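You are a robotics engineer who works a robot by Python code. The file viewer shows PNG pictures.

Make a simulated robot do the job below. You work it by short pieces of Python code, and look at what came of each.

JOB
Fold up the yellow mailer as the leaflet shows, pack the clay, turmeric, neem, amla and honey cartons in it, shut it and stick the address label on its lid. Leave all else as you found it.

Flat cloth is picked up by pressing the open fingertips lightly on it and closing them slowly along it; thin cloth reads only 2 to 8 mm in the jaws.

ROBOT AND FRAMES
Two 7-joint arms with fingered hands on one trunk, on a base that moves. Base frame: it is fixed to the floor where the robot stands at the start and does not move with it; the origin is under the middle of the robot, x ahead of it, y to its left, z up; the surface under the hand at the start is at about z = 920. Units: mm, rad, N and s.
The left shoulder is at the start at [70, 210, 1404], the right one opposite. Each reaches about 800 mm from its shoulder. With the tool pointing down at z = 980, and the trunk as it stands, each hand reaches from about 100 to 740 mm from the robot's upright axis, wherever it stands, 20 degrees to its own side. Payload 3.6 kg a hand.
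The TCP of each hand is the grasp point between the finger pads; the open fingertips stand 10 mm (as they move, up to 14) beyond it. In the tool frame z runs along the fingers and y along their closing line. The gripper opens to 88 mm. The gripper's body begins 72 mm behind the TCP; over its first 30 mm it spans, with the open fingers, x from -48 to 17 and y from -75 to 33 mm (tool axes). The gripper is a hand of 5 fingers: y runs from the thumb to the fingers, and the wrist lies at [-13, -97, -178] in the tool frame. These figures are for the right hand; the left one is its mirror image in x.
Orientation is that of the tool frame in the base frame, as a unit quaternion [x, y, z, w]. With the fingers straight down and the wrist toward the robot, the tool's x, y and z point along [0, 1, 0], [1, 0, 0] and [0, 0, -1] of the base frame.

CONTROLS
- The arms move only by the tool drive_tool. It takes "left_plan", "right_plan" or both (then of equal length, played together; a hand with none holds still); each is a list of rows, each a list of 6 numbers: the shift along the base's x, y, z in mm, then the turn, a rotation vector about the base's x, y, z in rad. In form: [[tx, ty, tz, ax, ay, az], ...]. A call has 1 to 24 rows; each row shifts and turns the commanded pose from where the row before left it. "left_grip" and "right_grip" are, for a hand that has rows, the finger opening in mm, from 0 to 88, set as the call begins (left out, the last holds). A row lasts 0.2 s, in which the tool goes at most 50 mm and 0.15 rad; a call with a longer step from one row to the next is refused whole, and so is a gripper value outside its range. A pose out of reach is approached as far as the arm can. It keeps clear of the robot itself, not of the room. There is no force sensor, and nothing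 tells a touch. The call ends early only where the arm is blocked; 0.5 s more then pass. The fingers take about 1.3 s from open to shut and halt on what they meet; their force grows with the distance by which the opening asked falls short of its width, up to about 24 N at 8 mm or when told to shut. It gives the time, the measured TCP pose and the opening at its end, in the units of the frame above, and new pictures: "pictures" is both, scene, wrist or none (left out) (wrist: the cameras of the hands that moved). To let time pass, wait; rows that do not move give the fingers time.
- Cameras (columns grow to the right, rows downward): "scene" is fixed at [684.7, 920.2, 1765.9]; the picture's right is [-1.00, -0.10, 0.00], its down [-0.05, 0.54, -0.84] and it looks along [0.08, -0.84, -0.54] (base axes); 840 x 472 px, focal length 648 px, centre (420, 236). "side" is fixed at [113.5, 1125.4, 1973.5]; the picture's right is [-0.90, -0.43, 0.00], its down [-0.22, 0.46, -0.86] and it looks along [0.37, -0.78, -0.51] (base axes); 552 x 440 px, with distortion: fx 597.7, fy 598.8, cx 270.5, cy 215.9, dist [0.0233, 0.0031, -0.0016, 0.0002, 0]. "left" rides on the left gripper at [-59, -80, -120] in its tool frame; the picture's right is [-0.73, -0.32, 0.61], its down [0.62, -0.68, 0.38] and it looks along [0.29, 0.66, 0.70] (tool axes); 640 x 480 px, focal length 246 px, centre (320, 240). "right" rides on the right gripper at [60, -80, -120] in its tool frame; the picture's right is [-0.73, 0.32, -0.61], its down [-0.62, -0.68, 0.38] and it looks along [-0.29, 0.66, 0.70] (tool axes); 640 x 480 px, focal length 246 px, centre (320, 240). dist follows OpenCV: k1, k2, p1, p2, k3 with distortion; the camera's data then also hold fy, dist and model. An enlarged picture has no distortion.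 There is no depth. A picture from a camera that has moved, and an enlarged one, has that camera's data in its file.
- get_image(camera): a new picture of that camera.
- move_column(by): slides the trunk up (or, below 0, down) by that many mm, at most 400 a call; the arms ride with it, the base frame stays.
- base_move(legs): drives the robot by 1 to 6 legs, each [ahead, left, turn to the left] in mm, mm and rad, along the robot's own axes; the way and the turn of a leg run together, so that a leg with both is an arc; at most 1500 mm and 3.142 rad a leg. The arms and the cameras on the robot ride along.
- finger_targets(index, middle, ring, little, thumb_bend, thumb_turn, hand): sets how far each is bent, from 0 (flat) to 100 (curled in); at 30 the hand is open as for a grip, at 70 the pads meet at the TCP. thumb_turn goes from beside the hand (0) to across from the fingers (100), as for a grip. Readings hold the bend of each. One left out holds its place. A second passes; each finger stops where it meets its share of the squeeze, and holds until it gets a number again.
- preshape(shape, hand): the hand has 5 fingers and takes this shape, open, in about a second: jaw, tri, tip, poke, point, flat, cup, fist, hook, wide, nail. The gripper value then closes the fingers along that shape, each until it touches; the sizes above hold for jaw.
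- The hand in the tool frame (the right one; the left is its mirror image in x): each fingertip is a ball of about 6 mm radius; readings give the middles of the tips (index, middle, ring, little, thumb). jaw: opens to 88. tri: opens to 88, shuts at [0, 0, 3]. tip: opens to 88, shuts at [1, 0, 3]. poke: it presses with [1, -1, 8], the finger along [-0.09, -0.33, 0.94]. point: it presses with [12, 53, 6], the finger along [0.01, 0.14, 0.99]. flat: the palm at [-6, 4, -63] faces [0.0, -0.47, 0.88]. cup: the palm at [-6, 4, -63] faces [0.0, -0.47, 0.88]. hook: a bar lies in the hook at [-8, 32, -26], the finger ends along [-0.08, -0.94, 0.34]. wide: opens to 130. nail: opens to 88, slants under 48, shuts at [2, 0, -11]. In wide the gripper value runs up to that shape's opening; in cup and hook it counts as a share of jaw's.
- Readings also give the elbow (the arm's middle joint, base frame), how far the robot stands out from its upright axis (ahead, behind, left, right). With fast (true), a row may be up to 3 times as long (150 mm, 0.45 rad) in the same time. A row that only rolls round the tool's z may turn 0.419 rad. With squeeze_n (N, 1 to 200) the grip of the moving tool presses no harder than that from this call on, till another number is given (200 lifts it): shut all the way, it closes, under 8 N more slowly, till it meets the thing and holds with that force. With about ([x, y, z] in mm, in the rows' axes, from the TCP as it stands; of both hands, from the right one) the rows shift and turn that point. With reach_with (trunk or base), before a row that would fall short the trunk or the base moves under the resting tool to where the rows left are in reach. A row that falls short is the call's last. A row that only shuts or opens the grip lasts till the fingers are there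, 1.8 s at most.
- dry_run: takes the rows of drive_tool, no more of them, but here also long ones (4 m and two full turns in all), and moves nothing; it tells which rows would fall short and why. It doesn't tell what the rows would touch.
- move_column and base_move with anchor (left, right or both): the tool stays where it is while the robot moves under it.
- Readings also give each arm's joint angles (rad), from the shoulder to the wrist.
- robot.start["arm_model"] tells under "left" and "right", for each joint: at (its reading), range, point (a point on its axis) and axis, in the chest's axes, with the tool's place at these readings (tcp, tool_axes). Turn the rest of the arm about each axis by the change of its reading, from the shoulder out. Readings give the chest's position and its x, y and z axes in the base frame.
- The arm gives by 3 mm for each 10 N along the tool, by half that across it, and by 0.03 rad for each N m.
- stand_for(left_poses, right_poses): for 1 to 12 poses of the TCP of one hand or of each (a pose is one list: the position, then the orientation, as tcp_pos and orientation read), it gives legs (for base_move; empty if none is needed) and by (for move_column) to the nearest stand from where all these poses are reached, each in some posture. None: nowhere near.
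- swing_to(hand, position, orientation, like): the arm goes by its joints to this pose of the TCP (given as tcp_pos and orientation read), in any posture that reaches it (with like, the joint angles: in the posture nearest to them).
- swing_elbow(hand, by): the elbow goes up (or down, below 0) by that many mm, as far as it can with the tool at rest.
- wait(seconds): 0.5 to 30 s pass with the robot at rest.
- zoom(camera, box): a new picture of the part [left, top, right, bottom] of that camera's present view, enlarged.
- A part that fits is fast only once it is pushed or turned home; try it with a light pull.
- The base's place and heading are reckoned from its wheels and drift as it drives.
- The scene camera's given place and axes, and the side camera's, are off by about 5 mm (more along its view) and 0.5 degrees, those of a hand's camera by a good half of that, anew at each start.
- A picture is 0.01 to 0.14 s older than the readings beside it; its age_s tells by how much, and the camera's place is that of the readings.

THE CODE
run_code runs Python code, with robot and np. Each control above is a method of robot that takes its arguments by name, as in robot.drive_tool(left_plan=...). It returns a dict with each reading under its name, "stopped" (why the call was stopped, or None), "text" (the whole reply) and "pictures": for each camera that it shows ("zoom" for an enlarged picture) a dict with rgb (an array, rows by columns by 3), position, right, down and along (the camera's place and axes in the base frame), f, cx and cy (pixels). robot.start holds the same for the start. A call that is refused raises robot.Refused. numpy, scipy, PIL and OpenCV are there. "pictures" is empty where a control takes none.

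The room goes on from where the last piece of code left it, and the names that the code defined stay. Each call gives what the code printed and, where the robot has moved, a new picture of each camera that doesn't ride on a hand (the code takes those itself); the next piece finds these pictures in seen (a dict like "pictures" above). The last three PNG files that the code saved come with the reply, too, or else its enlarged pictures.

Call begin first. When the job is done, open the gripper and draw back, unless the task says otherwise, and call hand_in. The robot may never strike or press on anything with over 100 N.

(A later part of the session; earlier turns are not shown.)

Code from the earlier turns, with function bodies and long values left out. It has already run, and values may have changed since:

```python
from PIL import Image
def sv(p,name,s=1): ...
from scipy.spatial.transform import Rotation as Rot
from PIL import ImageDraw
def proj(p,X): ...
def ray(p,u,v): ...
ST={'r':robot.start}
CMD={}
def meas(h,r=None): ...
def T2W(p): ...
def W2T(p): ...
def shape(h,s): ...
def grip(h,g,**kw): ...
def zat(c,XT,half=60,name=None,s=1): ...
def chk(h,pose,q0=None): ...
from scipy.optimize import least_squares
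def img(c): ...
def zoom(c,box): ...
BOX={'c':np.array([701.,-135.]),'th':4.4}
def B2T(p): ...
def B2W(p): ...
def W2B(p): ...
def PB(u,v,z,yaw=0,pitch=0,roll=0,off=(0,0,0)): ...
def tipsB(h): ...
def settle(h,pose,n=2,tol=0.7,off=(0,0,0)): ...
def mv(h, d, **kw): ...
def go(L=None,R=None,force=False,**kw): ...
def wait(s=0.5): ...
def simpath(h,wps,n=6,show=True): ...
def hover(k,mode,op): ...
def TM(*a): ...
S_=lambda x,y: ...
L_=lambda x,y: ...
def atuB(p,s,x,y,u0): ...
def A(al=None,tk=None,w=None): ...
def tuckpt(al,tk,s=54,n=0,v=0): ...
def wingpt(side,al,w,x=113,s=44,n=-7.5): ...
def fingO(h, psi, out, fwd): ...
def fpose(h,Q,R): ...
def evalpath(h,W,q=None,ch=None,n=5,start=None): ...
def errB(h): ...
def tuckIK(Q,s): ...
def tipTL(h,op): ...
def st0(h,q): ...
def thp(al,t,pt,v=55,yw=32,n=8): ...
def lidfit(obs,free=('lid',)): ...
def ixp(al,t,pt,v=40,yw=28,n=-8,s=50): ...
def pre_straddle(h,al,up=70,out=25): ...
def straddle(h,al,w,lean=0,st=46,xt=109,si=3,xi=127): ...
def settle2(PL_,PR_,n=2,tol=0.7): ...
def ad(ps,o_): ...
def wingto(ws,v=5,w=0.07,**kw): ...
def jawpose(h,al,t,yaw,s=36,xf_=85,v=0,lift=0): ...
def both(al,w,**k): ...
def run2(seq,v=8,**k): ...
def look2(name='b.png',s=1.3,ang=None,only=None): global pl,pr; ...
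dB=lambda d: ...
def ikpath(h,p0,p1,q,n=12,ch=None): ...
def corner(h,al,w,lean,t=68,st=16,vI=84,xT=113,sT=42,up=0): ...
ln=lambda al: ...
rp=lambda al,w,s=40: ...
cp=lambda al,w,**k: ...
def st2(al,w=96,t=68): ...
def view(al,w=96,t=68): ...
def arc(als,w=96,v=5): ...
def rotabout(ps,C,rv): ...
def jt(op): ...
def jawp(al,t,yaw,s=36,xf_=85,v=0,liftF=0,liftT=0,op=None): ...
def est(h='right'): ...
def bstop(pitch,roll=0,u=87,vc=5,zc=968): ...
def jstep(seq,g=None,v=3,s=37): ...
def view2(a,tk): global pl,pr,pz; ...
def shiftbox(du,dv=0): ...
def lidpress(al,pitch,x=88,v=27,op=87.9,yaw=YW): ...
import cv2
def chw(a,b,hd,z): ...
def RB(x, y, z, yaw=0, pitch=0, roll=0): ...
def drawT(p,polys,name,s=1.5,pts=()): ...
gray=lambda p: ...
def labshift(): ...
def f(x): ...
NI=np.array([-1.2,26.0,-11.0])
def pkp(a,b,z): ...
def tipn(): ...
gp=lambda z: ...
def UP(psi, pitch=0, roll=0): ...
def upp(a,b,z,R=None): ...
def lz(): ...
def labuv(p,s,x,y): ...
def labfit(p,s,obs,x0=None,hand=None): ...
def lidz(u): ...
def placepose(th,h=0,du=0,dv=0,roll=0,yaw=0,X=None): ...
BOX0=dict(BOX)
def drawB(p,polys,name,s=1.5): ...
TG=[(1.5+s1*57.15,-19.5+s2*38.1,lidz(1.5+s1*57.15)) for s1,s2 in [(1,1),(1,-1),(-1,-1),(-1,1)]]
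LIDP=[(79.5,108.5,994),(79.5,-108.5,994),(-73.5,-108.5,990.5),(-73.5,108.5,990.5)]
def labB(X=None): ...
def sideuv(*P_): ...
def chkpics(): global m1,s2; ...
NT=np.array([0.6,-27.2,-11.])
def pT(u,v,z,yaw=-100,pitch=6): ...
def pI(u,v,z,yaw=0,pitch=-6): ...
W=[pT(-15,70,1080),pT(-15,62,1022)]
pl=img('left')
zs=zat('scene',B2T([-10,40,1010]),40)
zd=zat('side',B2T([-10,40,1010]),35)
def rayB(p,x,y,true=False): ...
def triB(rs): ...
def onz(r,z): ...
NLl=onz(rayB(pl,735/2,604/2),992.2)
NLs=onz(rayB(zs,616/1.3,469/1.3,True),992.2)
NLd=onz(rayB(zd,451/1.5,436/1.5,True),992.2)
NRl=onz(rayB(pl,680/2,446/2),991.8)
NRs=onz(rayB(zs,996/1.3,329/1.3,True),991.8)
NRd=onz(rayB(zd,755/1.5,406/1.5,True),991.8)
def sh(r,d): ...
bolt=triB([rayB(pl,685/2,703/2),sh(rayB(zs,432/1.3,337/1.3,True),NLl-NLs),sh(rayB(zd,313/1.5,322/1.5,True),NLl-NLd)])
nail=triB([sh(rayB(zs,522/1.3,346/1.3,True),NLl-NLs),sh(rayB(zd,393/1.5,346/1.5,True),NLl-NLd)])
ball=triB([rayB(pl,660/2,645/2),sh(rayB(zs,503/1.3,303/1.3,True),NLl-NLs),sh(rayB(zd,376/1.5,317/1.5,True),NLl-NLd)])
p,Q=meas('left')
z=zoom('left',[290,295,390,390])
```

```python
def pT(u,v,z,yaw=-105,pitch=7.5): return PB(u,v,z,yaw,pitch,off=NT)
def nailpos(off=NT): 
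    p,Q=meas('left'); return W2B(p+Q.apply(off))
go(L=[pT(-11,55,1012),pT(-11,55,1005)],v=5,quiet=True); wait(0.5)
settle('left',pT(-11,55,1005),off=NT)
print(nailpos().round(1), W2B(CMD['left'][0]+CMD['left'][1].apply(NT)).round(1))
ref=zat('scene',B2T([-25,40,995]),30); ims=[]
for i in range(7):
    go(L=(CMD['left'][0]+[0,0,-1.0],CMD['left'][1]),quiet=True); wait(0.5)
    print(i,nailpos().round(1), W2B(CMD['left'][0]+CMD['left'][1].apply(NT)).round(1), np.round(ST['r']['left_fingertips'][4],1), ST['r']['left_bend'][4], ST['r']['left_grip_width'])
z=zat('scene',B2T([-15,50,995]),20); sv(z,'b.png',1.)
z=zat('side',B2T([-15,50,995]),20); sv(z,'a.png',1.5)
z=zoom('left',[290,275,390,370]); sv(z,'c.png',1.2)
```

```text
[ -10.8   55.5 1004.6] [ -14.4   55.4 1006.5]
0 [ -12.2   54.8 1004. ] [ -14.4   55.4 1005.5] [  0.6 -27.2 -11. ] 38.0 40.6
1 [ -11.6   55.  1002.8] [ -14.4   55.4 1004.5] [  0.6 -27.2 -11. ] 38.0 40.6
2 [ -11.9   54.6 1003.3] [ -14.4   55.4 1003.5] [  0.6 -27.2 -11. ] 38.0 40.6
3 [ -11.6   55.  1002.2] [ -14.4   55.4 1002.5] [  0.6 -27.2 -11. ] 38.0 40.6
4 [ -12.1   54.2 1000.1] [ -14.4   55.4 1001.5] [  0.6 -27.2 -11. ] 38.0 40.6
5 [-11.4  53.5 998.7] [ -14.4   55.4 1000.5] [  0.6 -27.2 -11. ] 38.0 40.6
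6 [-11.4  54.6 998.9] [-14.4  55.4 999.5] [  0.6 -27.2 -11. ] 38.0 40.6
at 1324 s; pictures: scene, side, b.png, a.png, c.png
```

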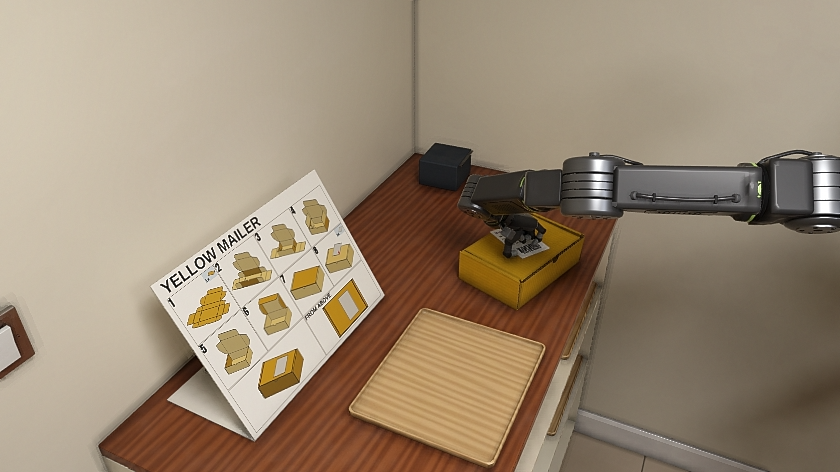

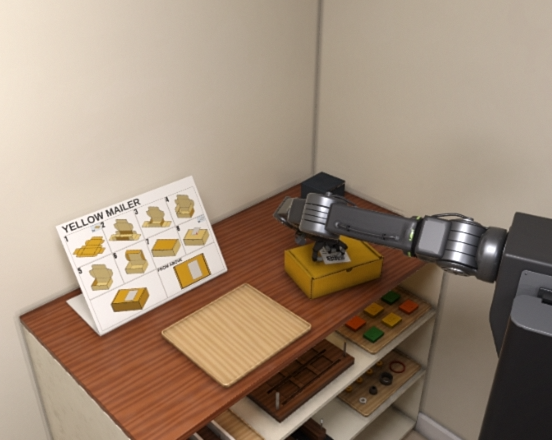

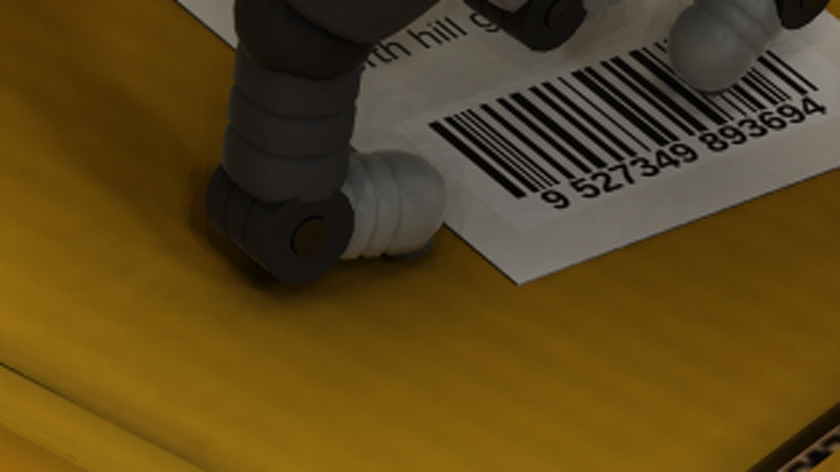

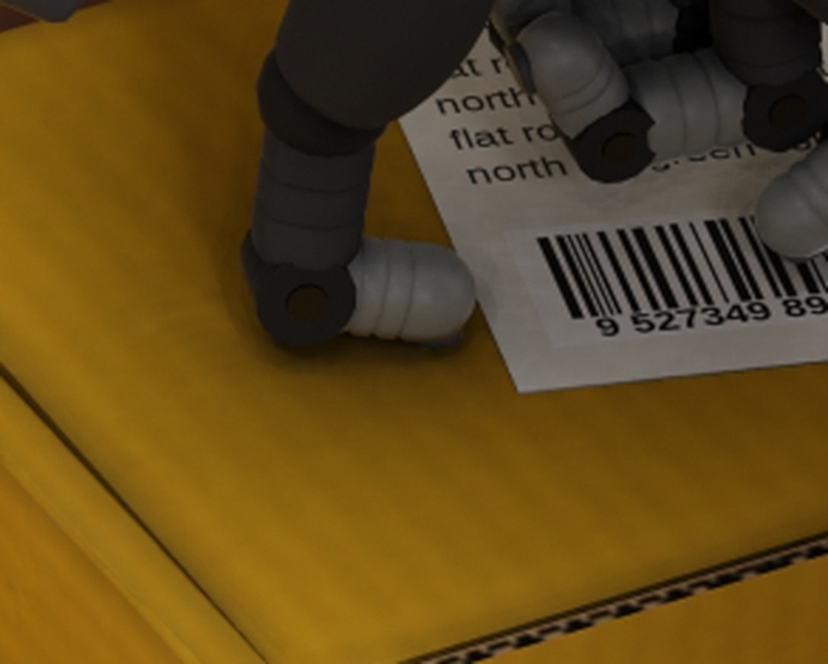

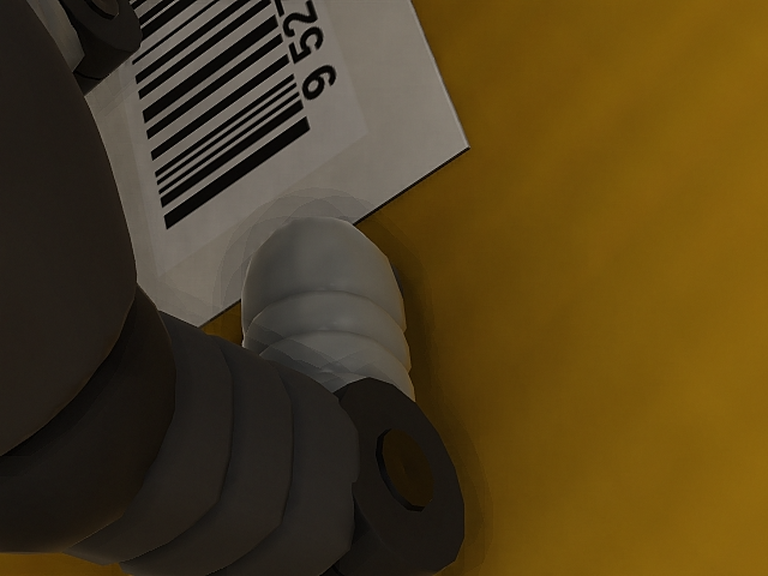

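```python
def g32(p): return np.asarray(p['rgb']).astype(np.float32).mean(2)
def track(a,b,box,m=25):
    x0,y0,x1,y1=[int(t) for t in box]; T=a[y0:y1,x0:x1]; X0=max(x0-m,0);Y0=max(y0-m,0); S=b[Y0:y1+m,X0:x1+m]
    R=cv2.matchTemplate(S,T,cv2.TM_CCOEFF_NORMED); j,i=np.unravel_index(R.argmax(),R.shape)
    def sub(l,c,r): 
        d=l-2*c+r; return 0 if d==0 else 0.5*(l-r)/d
    di=sub(*R[j,i-1:i+2]) if 0<i<R.shape[1]-1 else 0; dj=sub(*R[j-1:j+2,i]) if 0<j<R.shape[0]-1 else 0
    return np.round([X0+i+di-x0,Y0+j+dj-y0],1)
pS=img('scene'); u_,v_=proj(pS,T2W(B2T([-15,50,995]))); BX=[u_-20,v_-20*472/840,u_+20,v_+20*472/840]
a0=g32(zoom('scene',BX))
for i in range(4):
    go(L=(CMD['left'][0]+[0,0,-0.5],CMD['left'][1]),quiet=True); wait(0.5)
    z=zoom('scene',BX); b0=g32(z)
    print(i,nailpos().round(1), W2B(CMD['left'][0]+CMD['left'][1].apply(NT)).round(1), np.round(ST['r']['left_fingertips'][4],1),'bolt',track(a0,b0,[270,200,350,270]),'ball',track(a0,b0,[370,140,450,230]),'label',track(a0,b0,[520,150,680,240]))
sv(z,'b.png')
z=zat('side',B2T([-15,50,995]),20); sv(z,'a.png',1.5)
```

```text
0 [-10.9  54.6 999.4] [-14.4  55.4 999. ] [  0.6 -27.2 -11. ] bolt [-5.9  6.9] ball [-6.3  6. ] label [0. 0.]
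1 [-12.   53.9 997.2] [-14.4  55.4 998.5] [ -0.7 -27.4 -13. ] bolt [ 0.8 13.4] ball [ 0.  12.5] label [ 0.1 -0. ]
2 [-11.8  54.1 997. ] [-14.4  55.4 998. ] [ -0.7 -27.4 -13. ] bolt [-0.4 13.9] ball [-1.2 12.7] label [ 0.1 -0. ]
3 [-11.8  54.  996.9] [-14.4  55.4 997.5] [ -0.7 -27.4 -13. ] bolt [-1.4 13.6] ball [-2.  11.7] label [-0.  0.]
at 1328 s; pictures: scene, side, b.png, a.png
```

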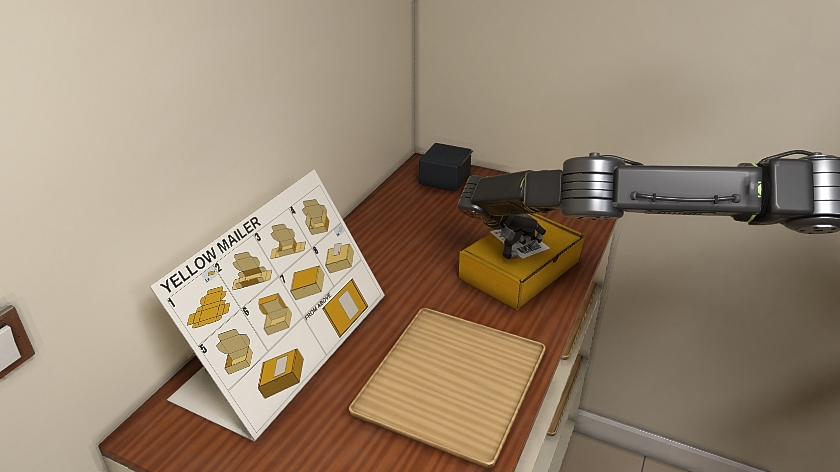

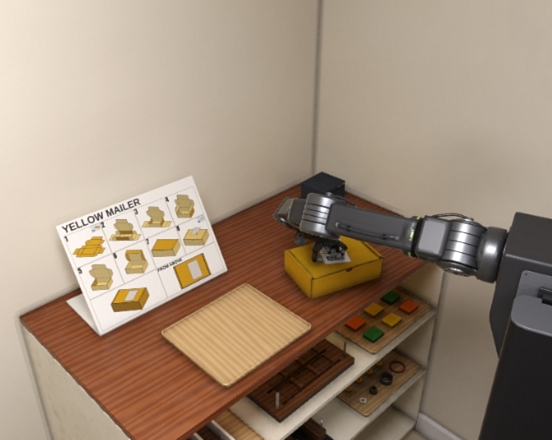

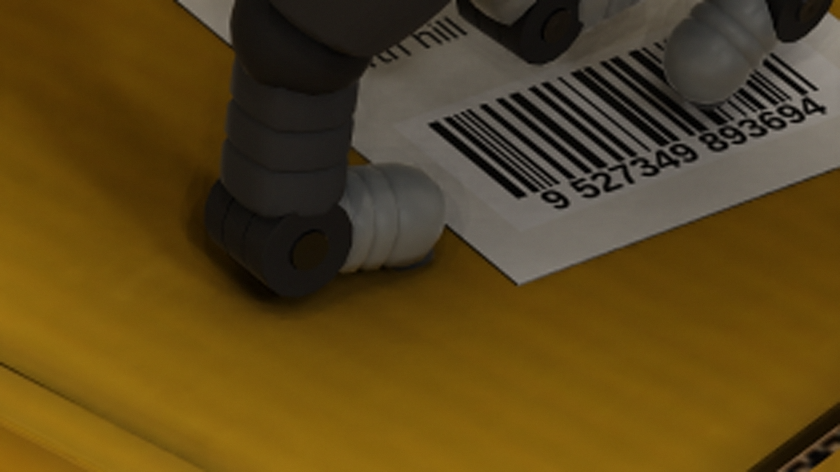

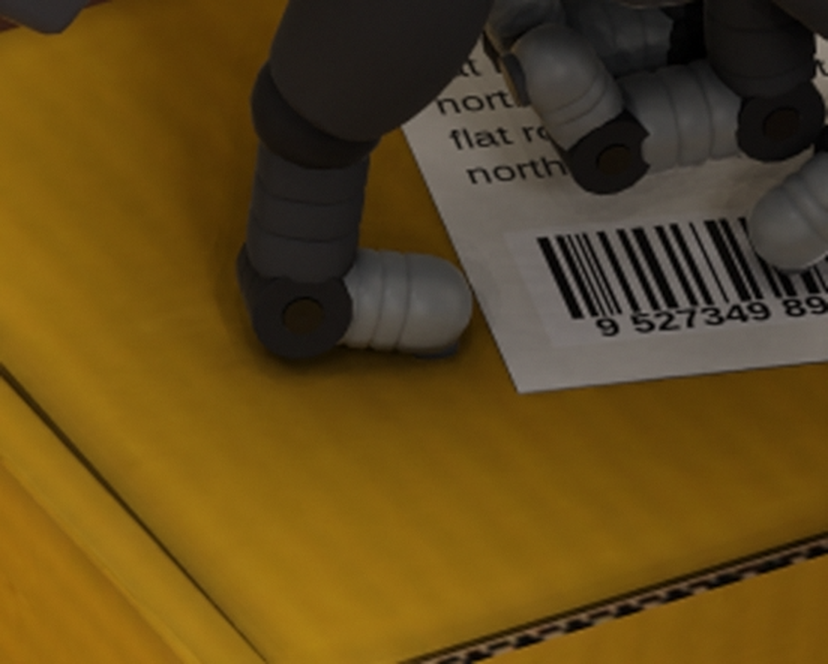

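```python
u_,v_=proj(pS,T2W(B2T([0,0,990]))); BW=[u_-70,v_-70*472/840+6,u_+70,v_+70*472/840+6]
w0=zoom('scene',BW); sv(w0,'w0.png')
def push(d,n=1,off=NT):
    for i in range(n):
        mv('left',[d[0],d[1],d[0]*np.tan(np.radians(1.3))+(d[2] if len(d)>2 else 0)],v=1.0,quiet=True)
    wait(0.5)
    print(nailpos(off).round(1), W2B(CMD['left'][0]+CMD['left'][1].apply(off)).round(1))
for i in range(3):
    push([-0.35*3.7,-0.94*3.7]); z=zoom('scene',BX); b0=g32(z)
    print('ball',track(a0,b0,[370,140,450,230],m=110),'label',track(a0,b0,[520,170,620,240],m=50))
sv(z,'b.png'); w1=zoom('scene',BW); sv(w1,'w1.png')
```

```text
[-12.4  51.5 997.5] [-15.7  51.9 997.5]
ball [12.9 11.5] label [0.1 2.6]
[-14.   49.5 997.8] [-17.   48.5 997.4]
ball [72.4 95.1] label [11.3 -0.2]
[-15.1  46.5 996.9] [-18.3  45.  997.4]
ball [102.5  90.9] label [36.6 -5.5]
at 1333 s; pictures: scene, side, w0.png, b.png, w1.png
```

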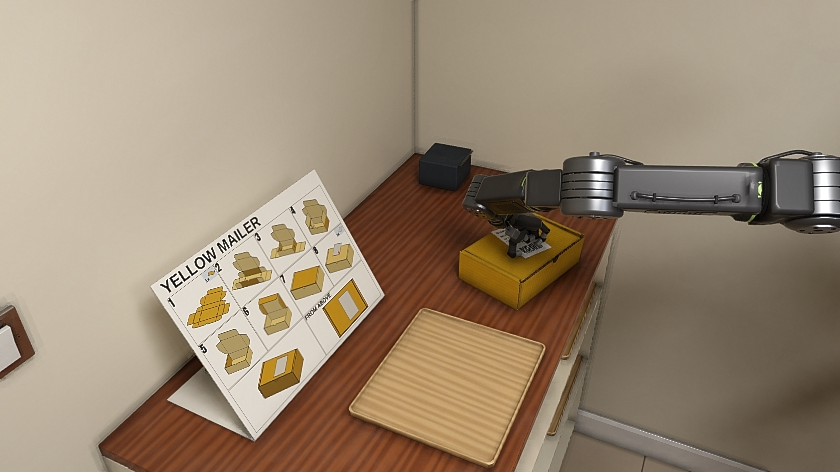

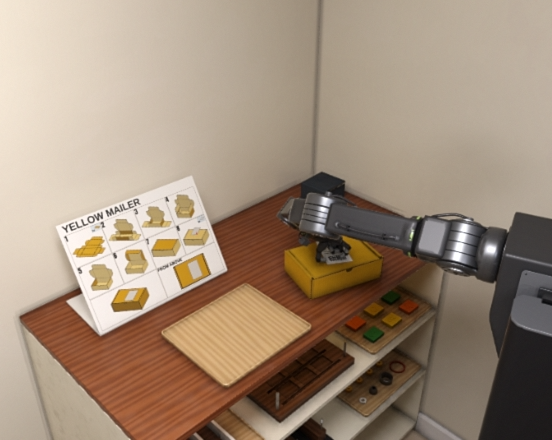

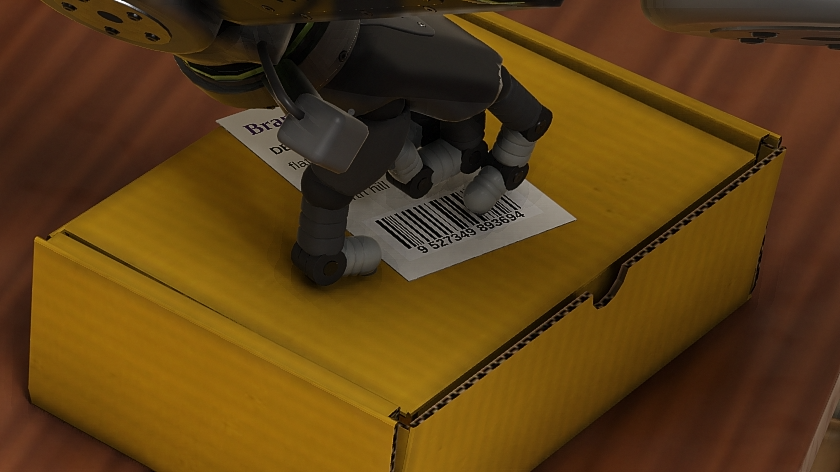

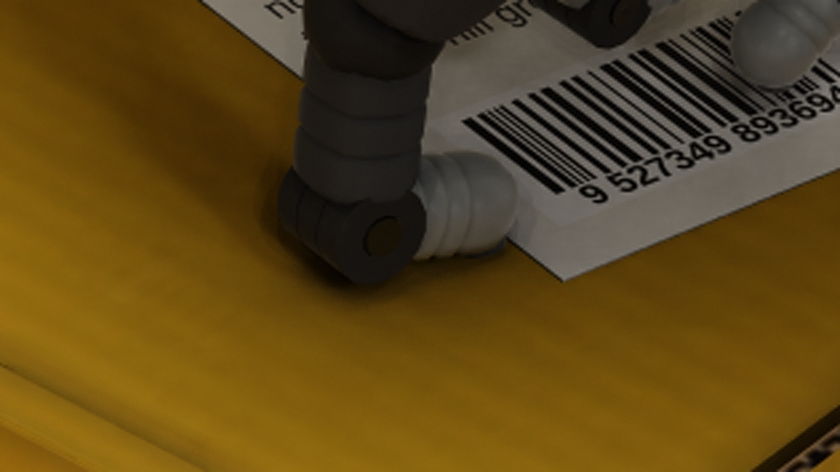

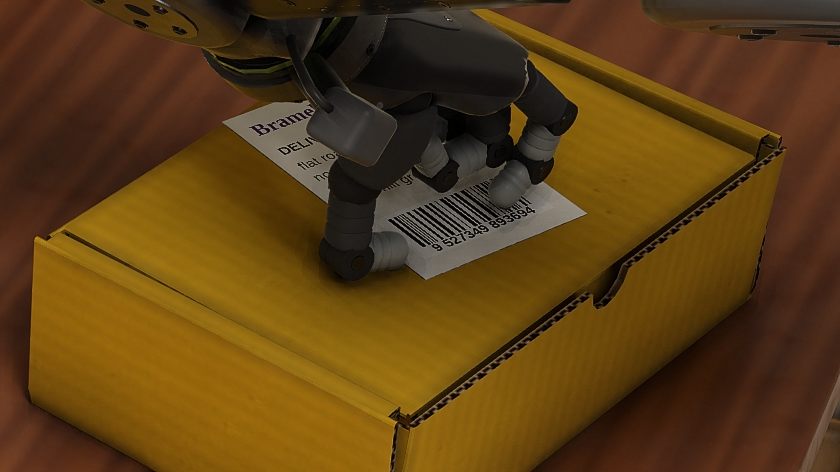

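```python
def onlid(p,x,y,true=True,dz=0.0):
    r=rayB(p,x,y,true); z=992.
    for _ in range(3): X=onz(r,z); z=lidz(X[0])+dz
    return X
def rectpts(c,dz=0): 
    a=np.radians(c[2]); R=np.array([[np.cos(a),-np.sin(a)],[np.sin(a),np.cos(a)]])
    return np.array([[57.15,38.1],[57.15,-38.1],[-57.15,-38.1],[-57.15,38.1]])@R.T+c[:2]
def projB(p,X,true=True):
    Bx=BOX0 if true else BOX; X=np.atleast_2d(X); q=Rot.from_euler('z',Bx['th'],degrees=True).apply(X); q[:,:2]+=Bx['c']; return proj(p,T2W(q))
def labfit(p,c0,true=True,name=None,s=1.4,dz=0.5):
    im=np.asarray(p['rgb']).astype(np.float32); im=cv2.GaussianBlur(im,(0,0),0.7)
    ratio=im[...,2]/(im[...,0]+3); lum=im.mean(2)
    Wm=((ratio>0.6)&(lum>55)).astype(np.uint8); Y=((ratio<0.3)&(im[...,1]/(im[...,0]+1)>0.55)).astype(np.uint8)
    k=np.ones((5,5),np.uint8)
    edge=(Wm>0)&(cv2.erode(Wm,np.array([[0,1,0],[1,1,1],[0,1,0]],np.uint8))==0)&(cv2.dilate(Y,k)>0)
    ys,xs=np.nonzero(edge); X=np.array([onlid(p,x+.5,y+.5,true,dz)[:2] for x,y in zip(xs,ys)])
    def res(c,X):
        a=np.radians(c[2]); R=np.array([[np.cos(a),-np.sin(a)],[np.sin(a),np.cos(a)]]); L=np.abs((X-c[:2])@R)-[57.15+c[3],38.1+c[3]]
        return np.where((L>0).all(1),np.hypot(L[:,0],L[:,1]),L.max(1))
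    c=np.r_[c0[:3],0]
    for th in (10,4,1.5):
        m=np.abs(res(c,X))<th
        c=least_squares(lambda c:np.r_[res(c,X[m]),c[3]*5],c,loss='cauchy',f_scale=th/4).x
    if name:
        I=Image.fromarray(np.asarray(p['rgb']).astype(np.uint8)); I=I.resize((int(I.width*s),int(I.height*s)),Image.LANCZOS); d=ImageDraw.Draw(I)
        for cc,col in ((c,(255,0,0)),(TGT,(0,255,255))):
            q=rectpts(np.asarray(cc)); uv=projB(p,np.c_[q,lidz(q[:,0])+dz],true)*s; d.line([tuple(t) for t in list(uv)+[uv[0]]],fill=col)
        uv=projB(p,np.array(LIDP),true)*s; d.line([tuple(t) for t in list(uv)+[uv[0]]],fill=(0,255,0))
        I.save(name)
    return c.round(2),int(m.sum()),round(float(np.std(res(c,X[m]))),2)
TGT=np.array([1.5,-19.5,0])
print(labfit(w0,[14,-5,-16.5],name='a.png')); print(labfit(w1,[13,-8,-14],name='b.png'))
for q in ((63,232),(407,414),(757,158)): print(onlid(w0,*q).round(1))
```

```text
(array([ 14.28,  -2.29, -15.09,  -0.46]), 354, 0.26)
(array([ 12.85,  -5.65, -13.13,  -0.34]), 378, 0.29)
[ 72.8 112.5 993.9]
[-75.1 109.3 990.5]
[ -73.6 -104.4  990.6]
at 1333 s; pictures: a.png, b.png
```

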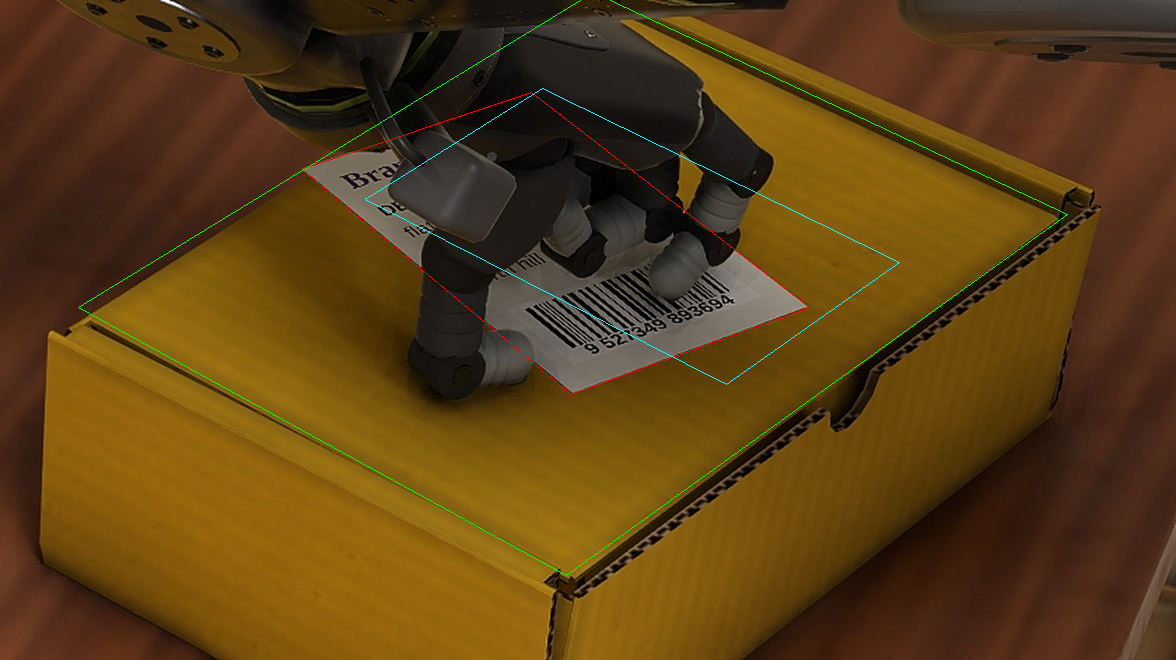

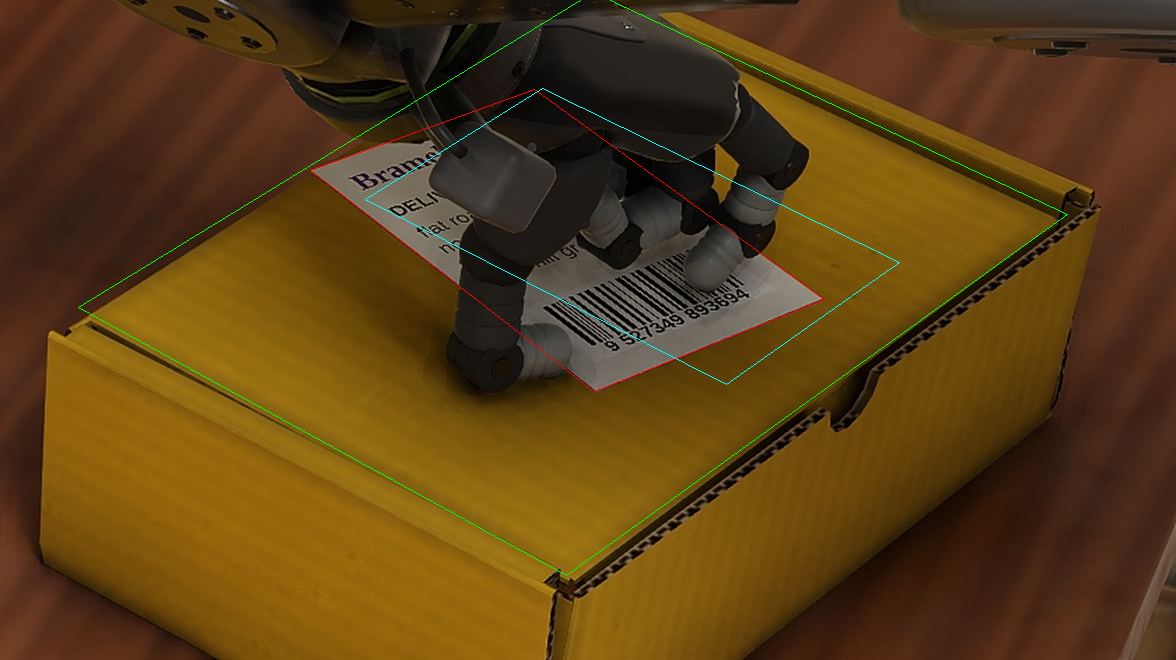

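```python
TGT=np.array([0.9,-15.6,0.9]); LC=np.array([12.85,-5.65,-13.13])
def look(name=None,box=None):
    global LC
    w=zoom('scene',box or BW); c,n,sd=labfit(w,LC,name=name); d=c[:3]-LC; LC=c[:3]
    print('  label',c,n,sd,'step',d.round(2),'todo',(TGT-LC).round(1),'box',track(g32(w0),g32(w),[370,385,440,450]),track(g32(w0),g32(w),[735,120,800,180])); return w
for i in range(3):
    push([-0.74*3,-0.67*3]); w=look('a.png')
z=zoom('scene',[BX[0]+8,BX[1],BX[2]+8,BX[3]]); sv(z,'b.png')
```

```text
[-18.2  43.1 997.8] [-20.5  43.  997.4]
  label [ 12.16  -7.92 -11.77  -0.29] 393 0.28 step [-0.69 -2.27  1.36] todo [-11.3  -7.7  12.7] box [0.1 0.2] [0.  0.1]
[-19.3  41.4 997.6] [-22.7  41.  997.3]
  label [ 11.67  -9.29 -10.91  -0.31] 383 0.27 step [-0.49 -1.37  0.86] todo [-10.8  -6.3  11.8] box [0.1 0.2] [0.  0.1]
[-21.2  39.4 996.4] [-24.9  38.9 997.3]
  label [ 11.25 -11.    -9.89  -0.3 ] 384 0.25 step [-0.42 -1.71  1.02] todo [-10.4  -4.6  10.8] box [0.1 0.2] [0.1 0.1]
at 1337 s; pictures: scene, side, a.png, b.png
```

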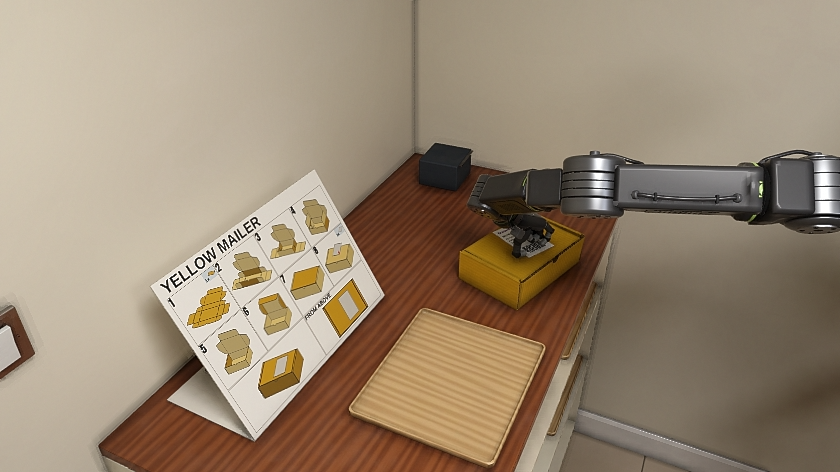

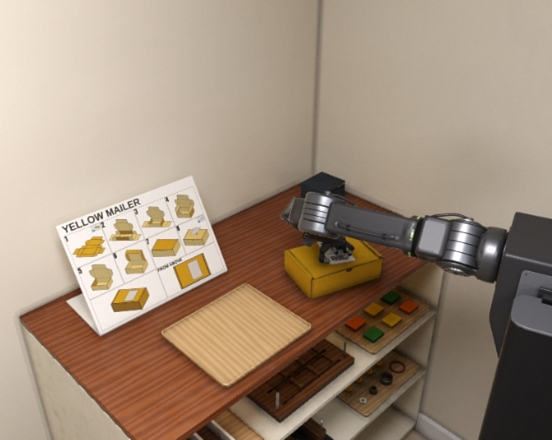

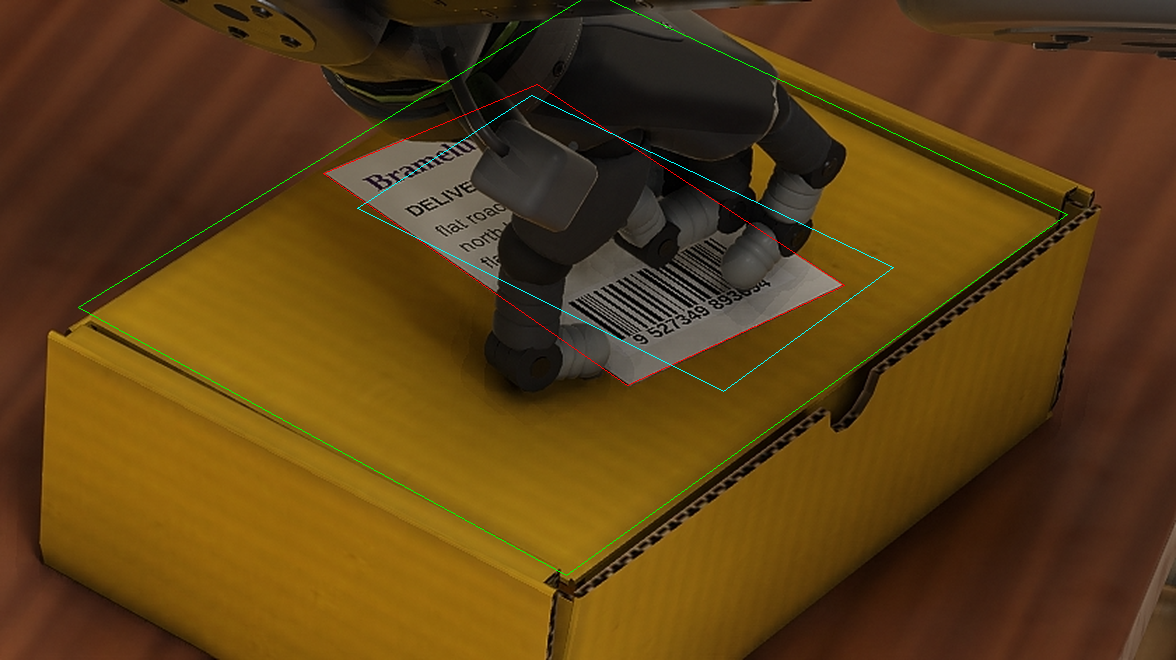

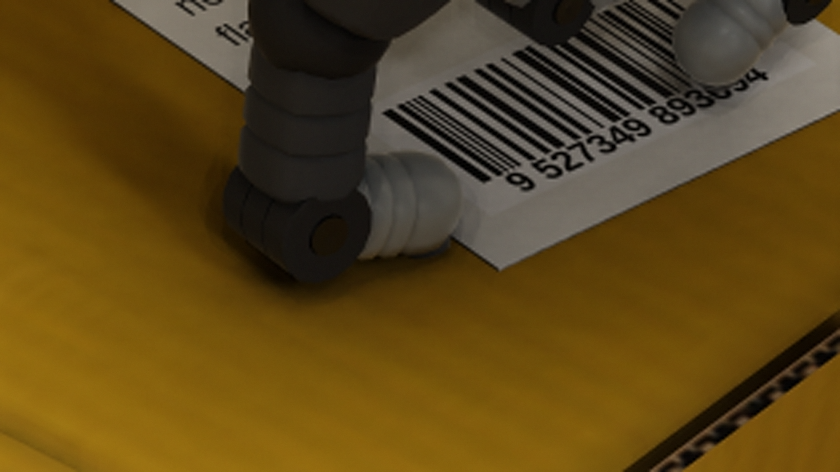

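```python
for i in range(4):
    push([-0.53*3.2,-0.85*3.2]); w=look('a.png')
    if LC[2]>-5.3: break
z=zoom('scene',[BX[0]+12,BX[1],BX[2]+12,BX[3]]); sv(z,'b.png')
```

```text
[-24.2  36.3 995.9] [-26.6  36.2 997.2]
  label [ 10.69 -13.16  -8.63  -0.31] 379 0.27 step [-0.56 -2.16  1.26] todo [-9.8 -2.4  9.5] box [0.1 0.2] [0.1 0.1]
[-25.3  33.2 997.7] [-28.3  33.5 997.2]
  label [ 10.38 -14.66  -7.71  -0.29] 384 0.26 step [-0.31 -1.5   0.92] todo [-9.5 -0.9  8.6] box [0.1 0.2] [0.1 0.1]
[-26.3  30.3 996.9] [-30.   30.8 997.2]
  label [ 10.04 -16.98  -6.43  -0.3 ] 384 0.26 step [-0.34 -2.32  1.28] todo [-9.1  1.4  7.3] box [0.1 0.2] [0.1 0.1]
[-28.1  28.2 997.6] [-31.7  28.1 997.1]
  label [  9.76 -18.7   -5.39  -0.28] 384 0.25 step [-0.28 -1.72  1.04] todo [-8.9  3.1  6.3] box [0.2 0.2] [0.1 0.1]
at 1343 s; pictures: scene, side, a.png, b.png
```

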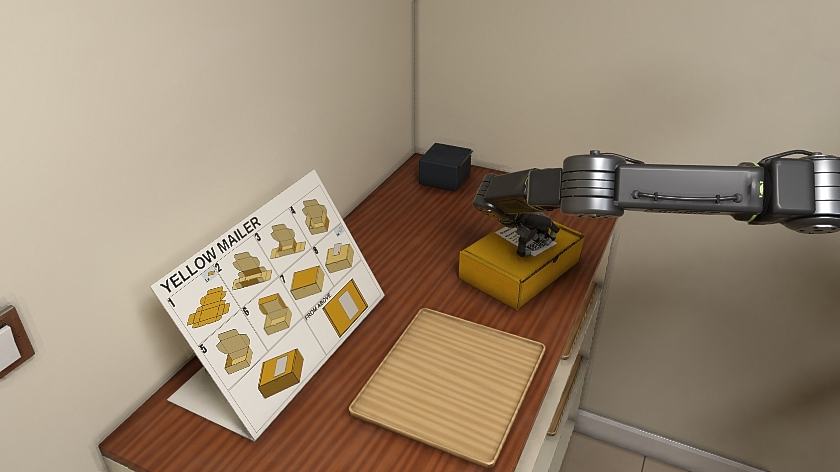

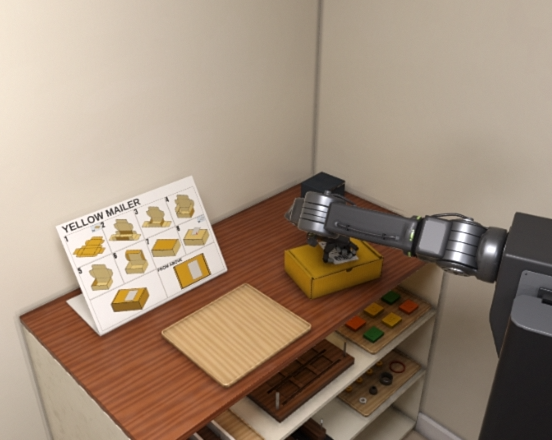

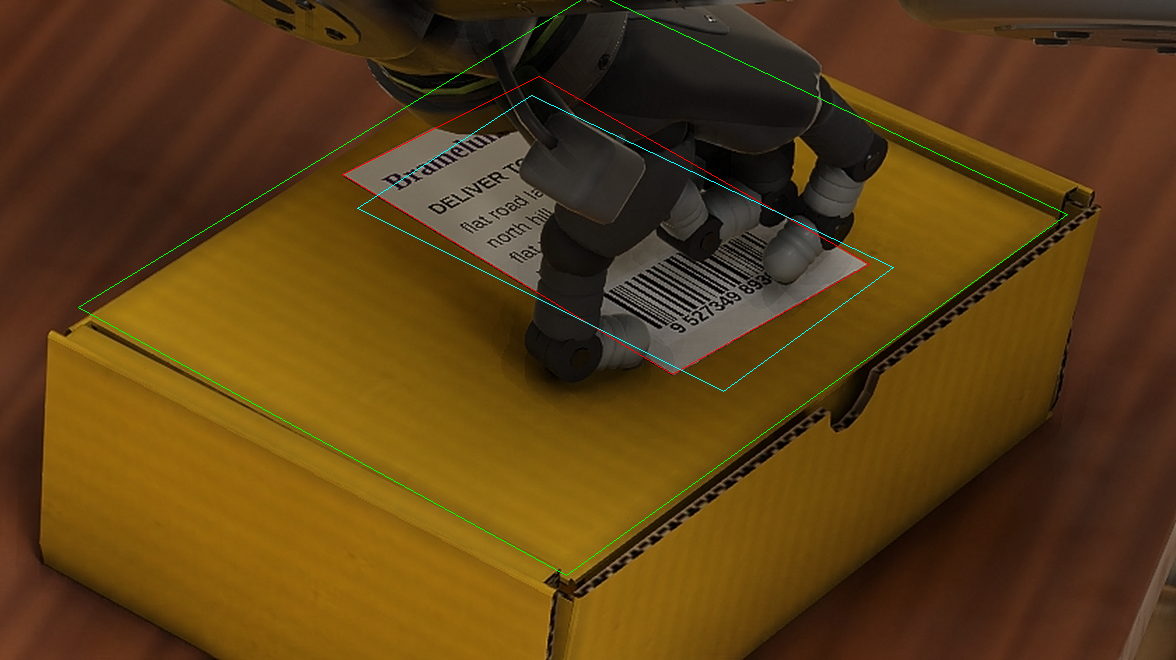

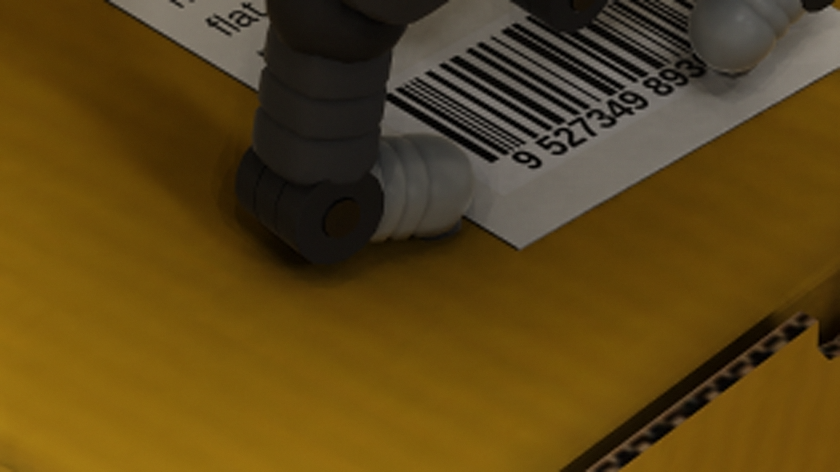

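```python
mv('left',[0.5,3,0.5],v=2,quiet=True); mv('left',[0.5,5,6],v=4,quiet=True); mv('left',[0,0,20],v=15,quiet=True); w=look()
NI2=np.array([-0.8,27,-10.])
def pI(u,v,z,yaw=0,pitch=-6): return PB(u,v,z,yaw,pitch,off=NI2)
W=[pI(52,-75,1030,-88),pI(52,-75,1008,-88)]
simpath('left',W)
go(L=W,v=15); wait(0.5); settle('left',W[-1],off=NI2); wait(0.5)
print(nailpos(NI2).round(1), tipsB('left').round(1))
pl=img('left'); print(labfit(pl,LC,true=False,name='c.png',s=2))
z=zat('scene',B2T([50,-65,995]),30); sv(z,'b.png',1.)
z=zat('side',B2T([50,-65,995]),30); sv(z,'a.png',1.5)
```

```text
label [  9.9  -18.57  -5.39  -0.36] 588 0.27 step [0.14 0.13 0.  ] todo [-9.   3.   6.3] box [0.2 0.2] [0.1 0.1]
e0.0 [ 1.07  1.31 -1.27  0.88 -1.03  1.12  1.9 ] [ 464.  150. 1274.] [ 688.  -27. 1210.]
e0.0 [ 1.03  1.27 -1.28  0.83 -0.99  1.09  1.86] [ 462.  143. 1265.] [ 688.  -27. 1188.]
L t1349 T [ 657.  -100.3  999.9] err [ 1.9 -1.2 -1. ] rot [0.2 0.3 0. ] g 40.2 elbT [ 460.  137. 1265.] q [ 1.02  1.26 -1.27  0.8  -0.98  1.11  1.84]
[  52.3  -75.1 1008.1] [[  52.2  -75.  1007.6]
 [  58.4  -48.4 1040.6]
 [  72.8  -45.3 1048.1]
 [  83.2  -45.2 1053.3]
 [  50.   -21.6 1015.2]]
(array([ 11.17, -19.13,  -6.  ,  -1.09]), 618, 0.2)
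at 1351 s; pictures: scene, side, c.png, b.png, a.png
```

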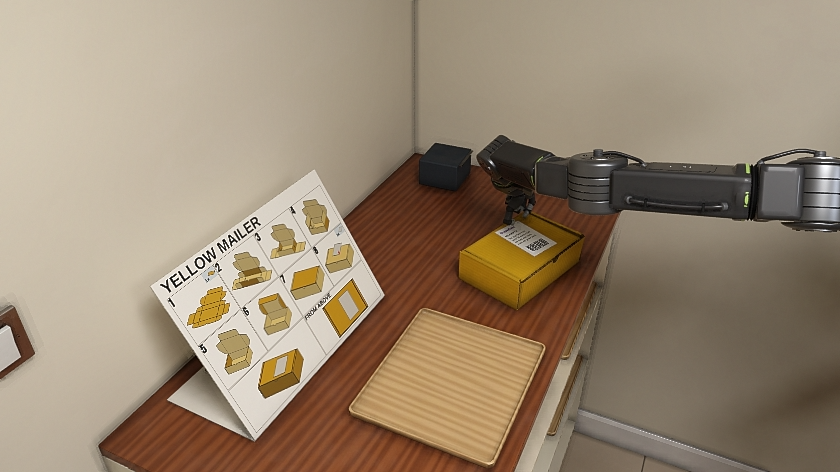

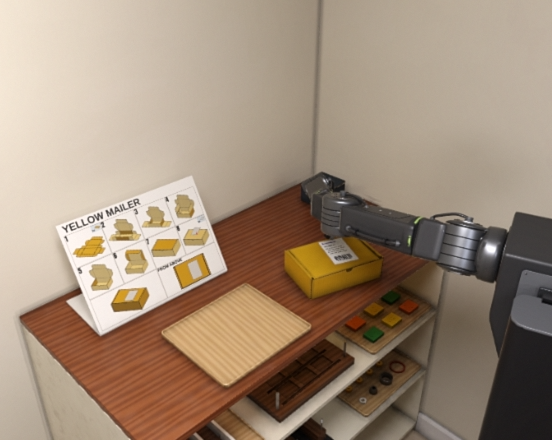

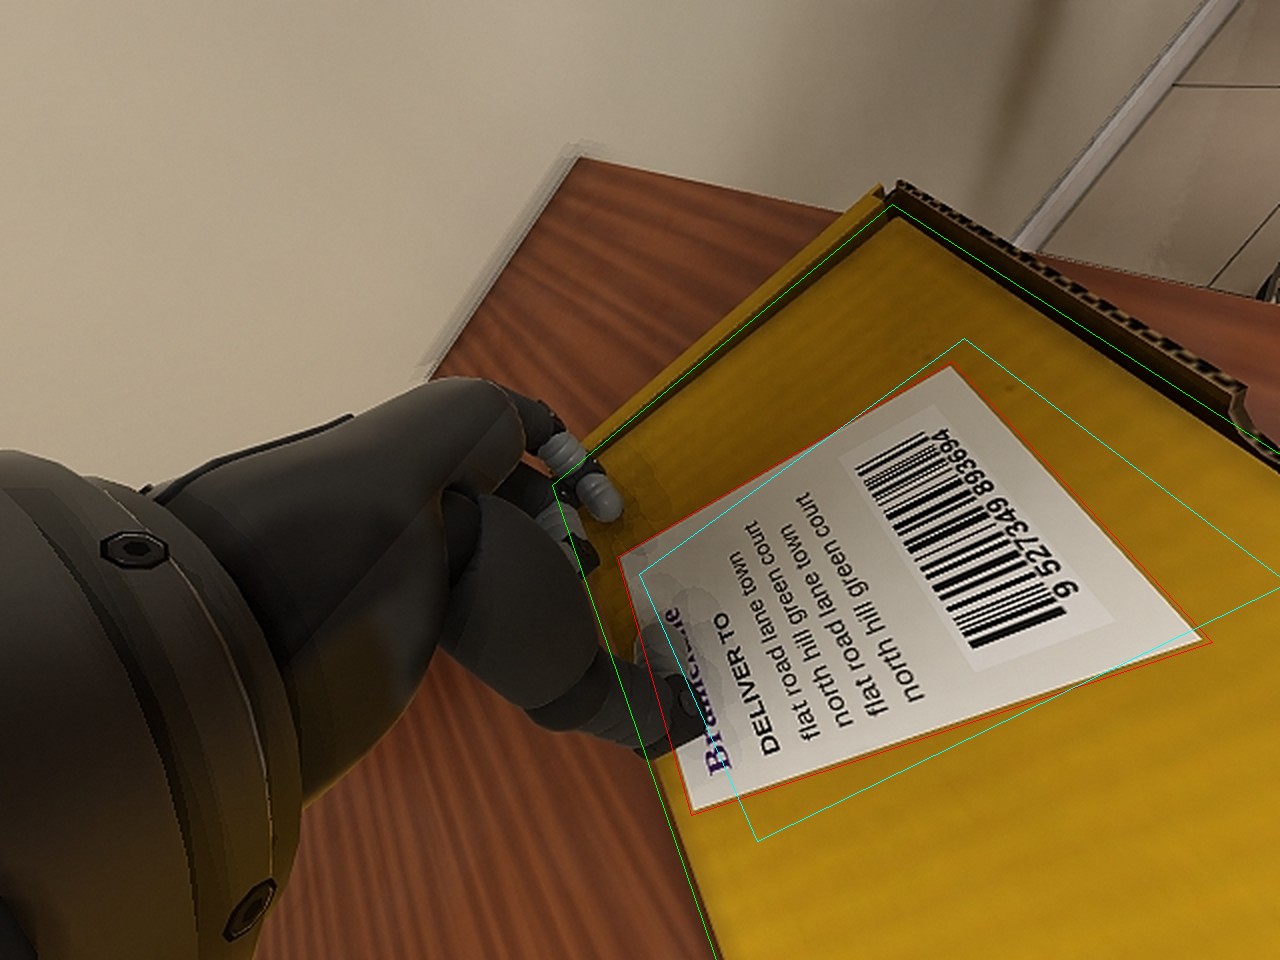

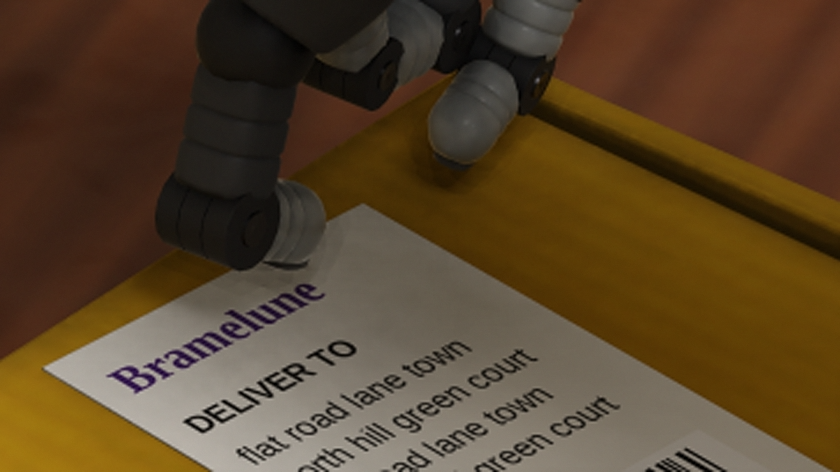

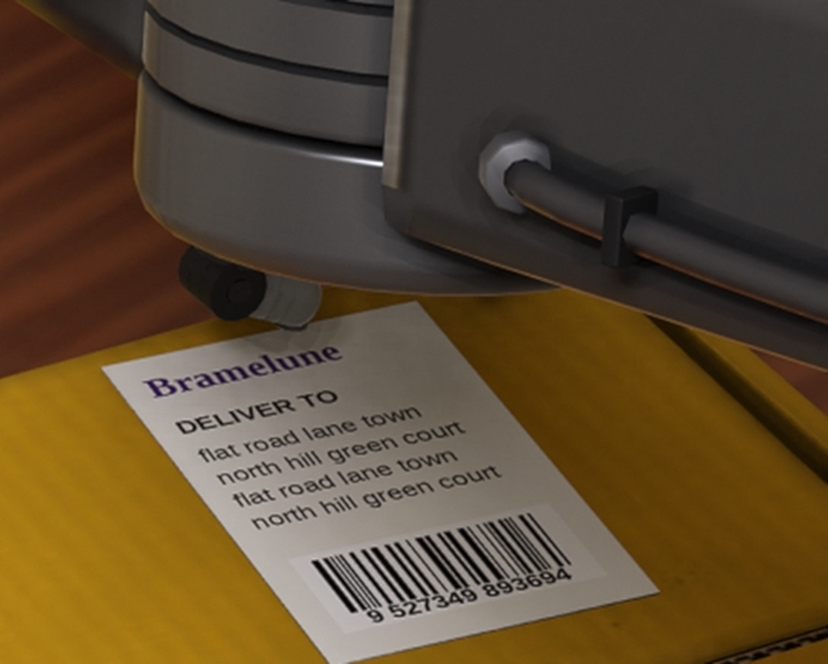

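```python
u_,v_=proj(pS,T2W(B2T([50,-65,995]))); BX=[u_-30,v_-30*472/840,u_+30,v_+30*472/840]
a0=g32(zoom('scene',BX))
go(L=(CMD['left'][0]+[0,0,-5],CMD['left'][1]),v=2,quiet=True); wait(0.5)
z=zoom('scene',BX); b0=g32(z); print(nailpos(NI2).round(1),track(a0,b0,[430,70,510,160],m=60))
for i in range(6):
    go(L=(CMD['left'][0]+[0,0,-0.8],CMD['left'][1]),quiet=True); wait(0.5)
    z=zoom('scene',BX); b0=g32(z)
    print(i,nailpos(NI2).round(1), W2B(CMD['left'][0]+CMD['left'][1].apply(NI2)).round(1), np.round(ST['r']['left_fingertips'][0],1),'ball',track(a0,b0,[430,70,510,150],m=70),'thumb',track(a0,b0,[170,120,290,230],m=70))
sv(z,'b.png',1.3)
```

```text
[  52.8  -75.8 1003.2] [-4.4 26.8]
0 [  52.8  -75.8 1003.3] [  49.7  -74.4 1003.1] [-0.8 27.  -9.5] ball [-4.7 26.5] thumb [-4.4 27.7]
1 [  53.   -74.7 1002.2] [  49.7  -74.4 1002.3] [-0.8 27.  -9.5] ball [-2.8 31.9] thumb [-2.5 33.3]
2 [ 52.8 -75.3 999. ] [  49.7  -74.4 1001.5] [-0.8 27.  -9.5] ball [-7.1 37.2] thumb [-6.9 38.9]
3 [ 52.6 -75.7 998.9] [  49.7  -74.4 1000.7] [-0.8 27.  -9.5] ball [-4.9 37.3] thumb [-4.6 39. ]
4 [ 52.9 -74.8 998.9] [ 49.7 -74.4 999.9] [-0.8 27.  -9.5] ball [-3.4 42.4] thumb [-2.9 44.3]
5 [ 51.4 -75.8 999.4] [ 49.7 -74.4 999.1] [ -0.8  26.3 -11.4] ball [-5.2 44.8] thumb [-6.2 49.7]
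at 1358 s; pictures: scene, side, b.png
```

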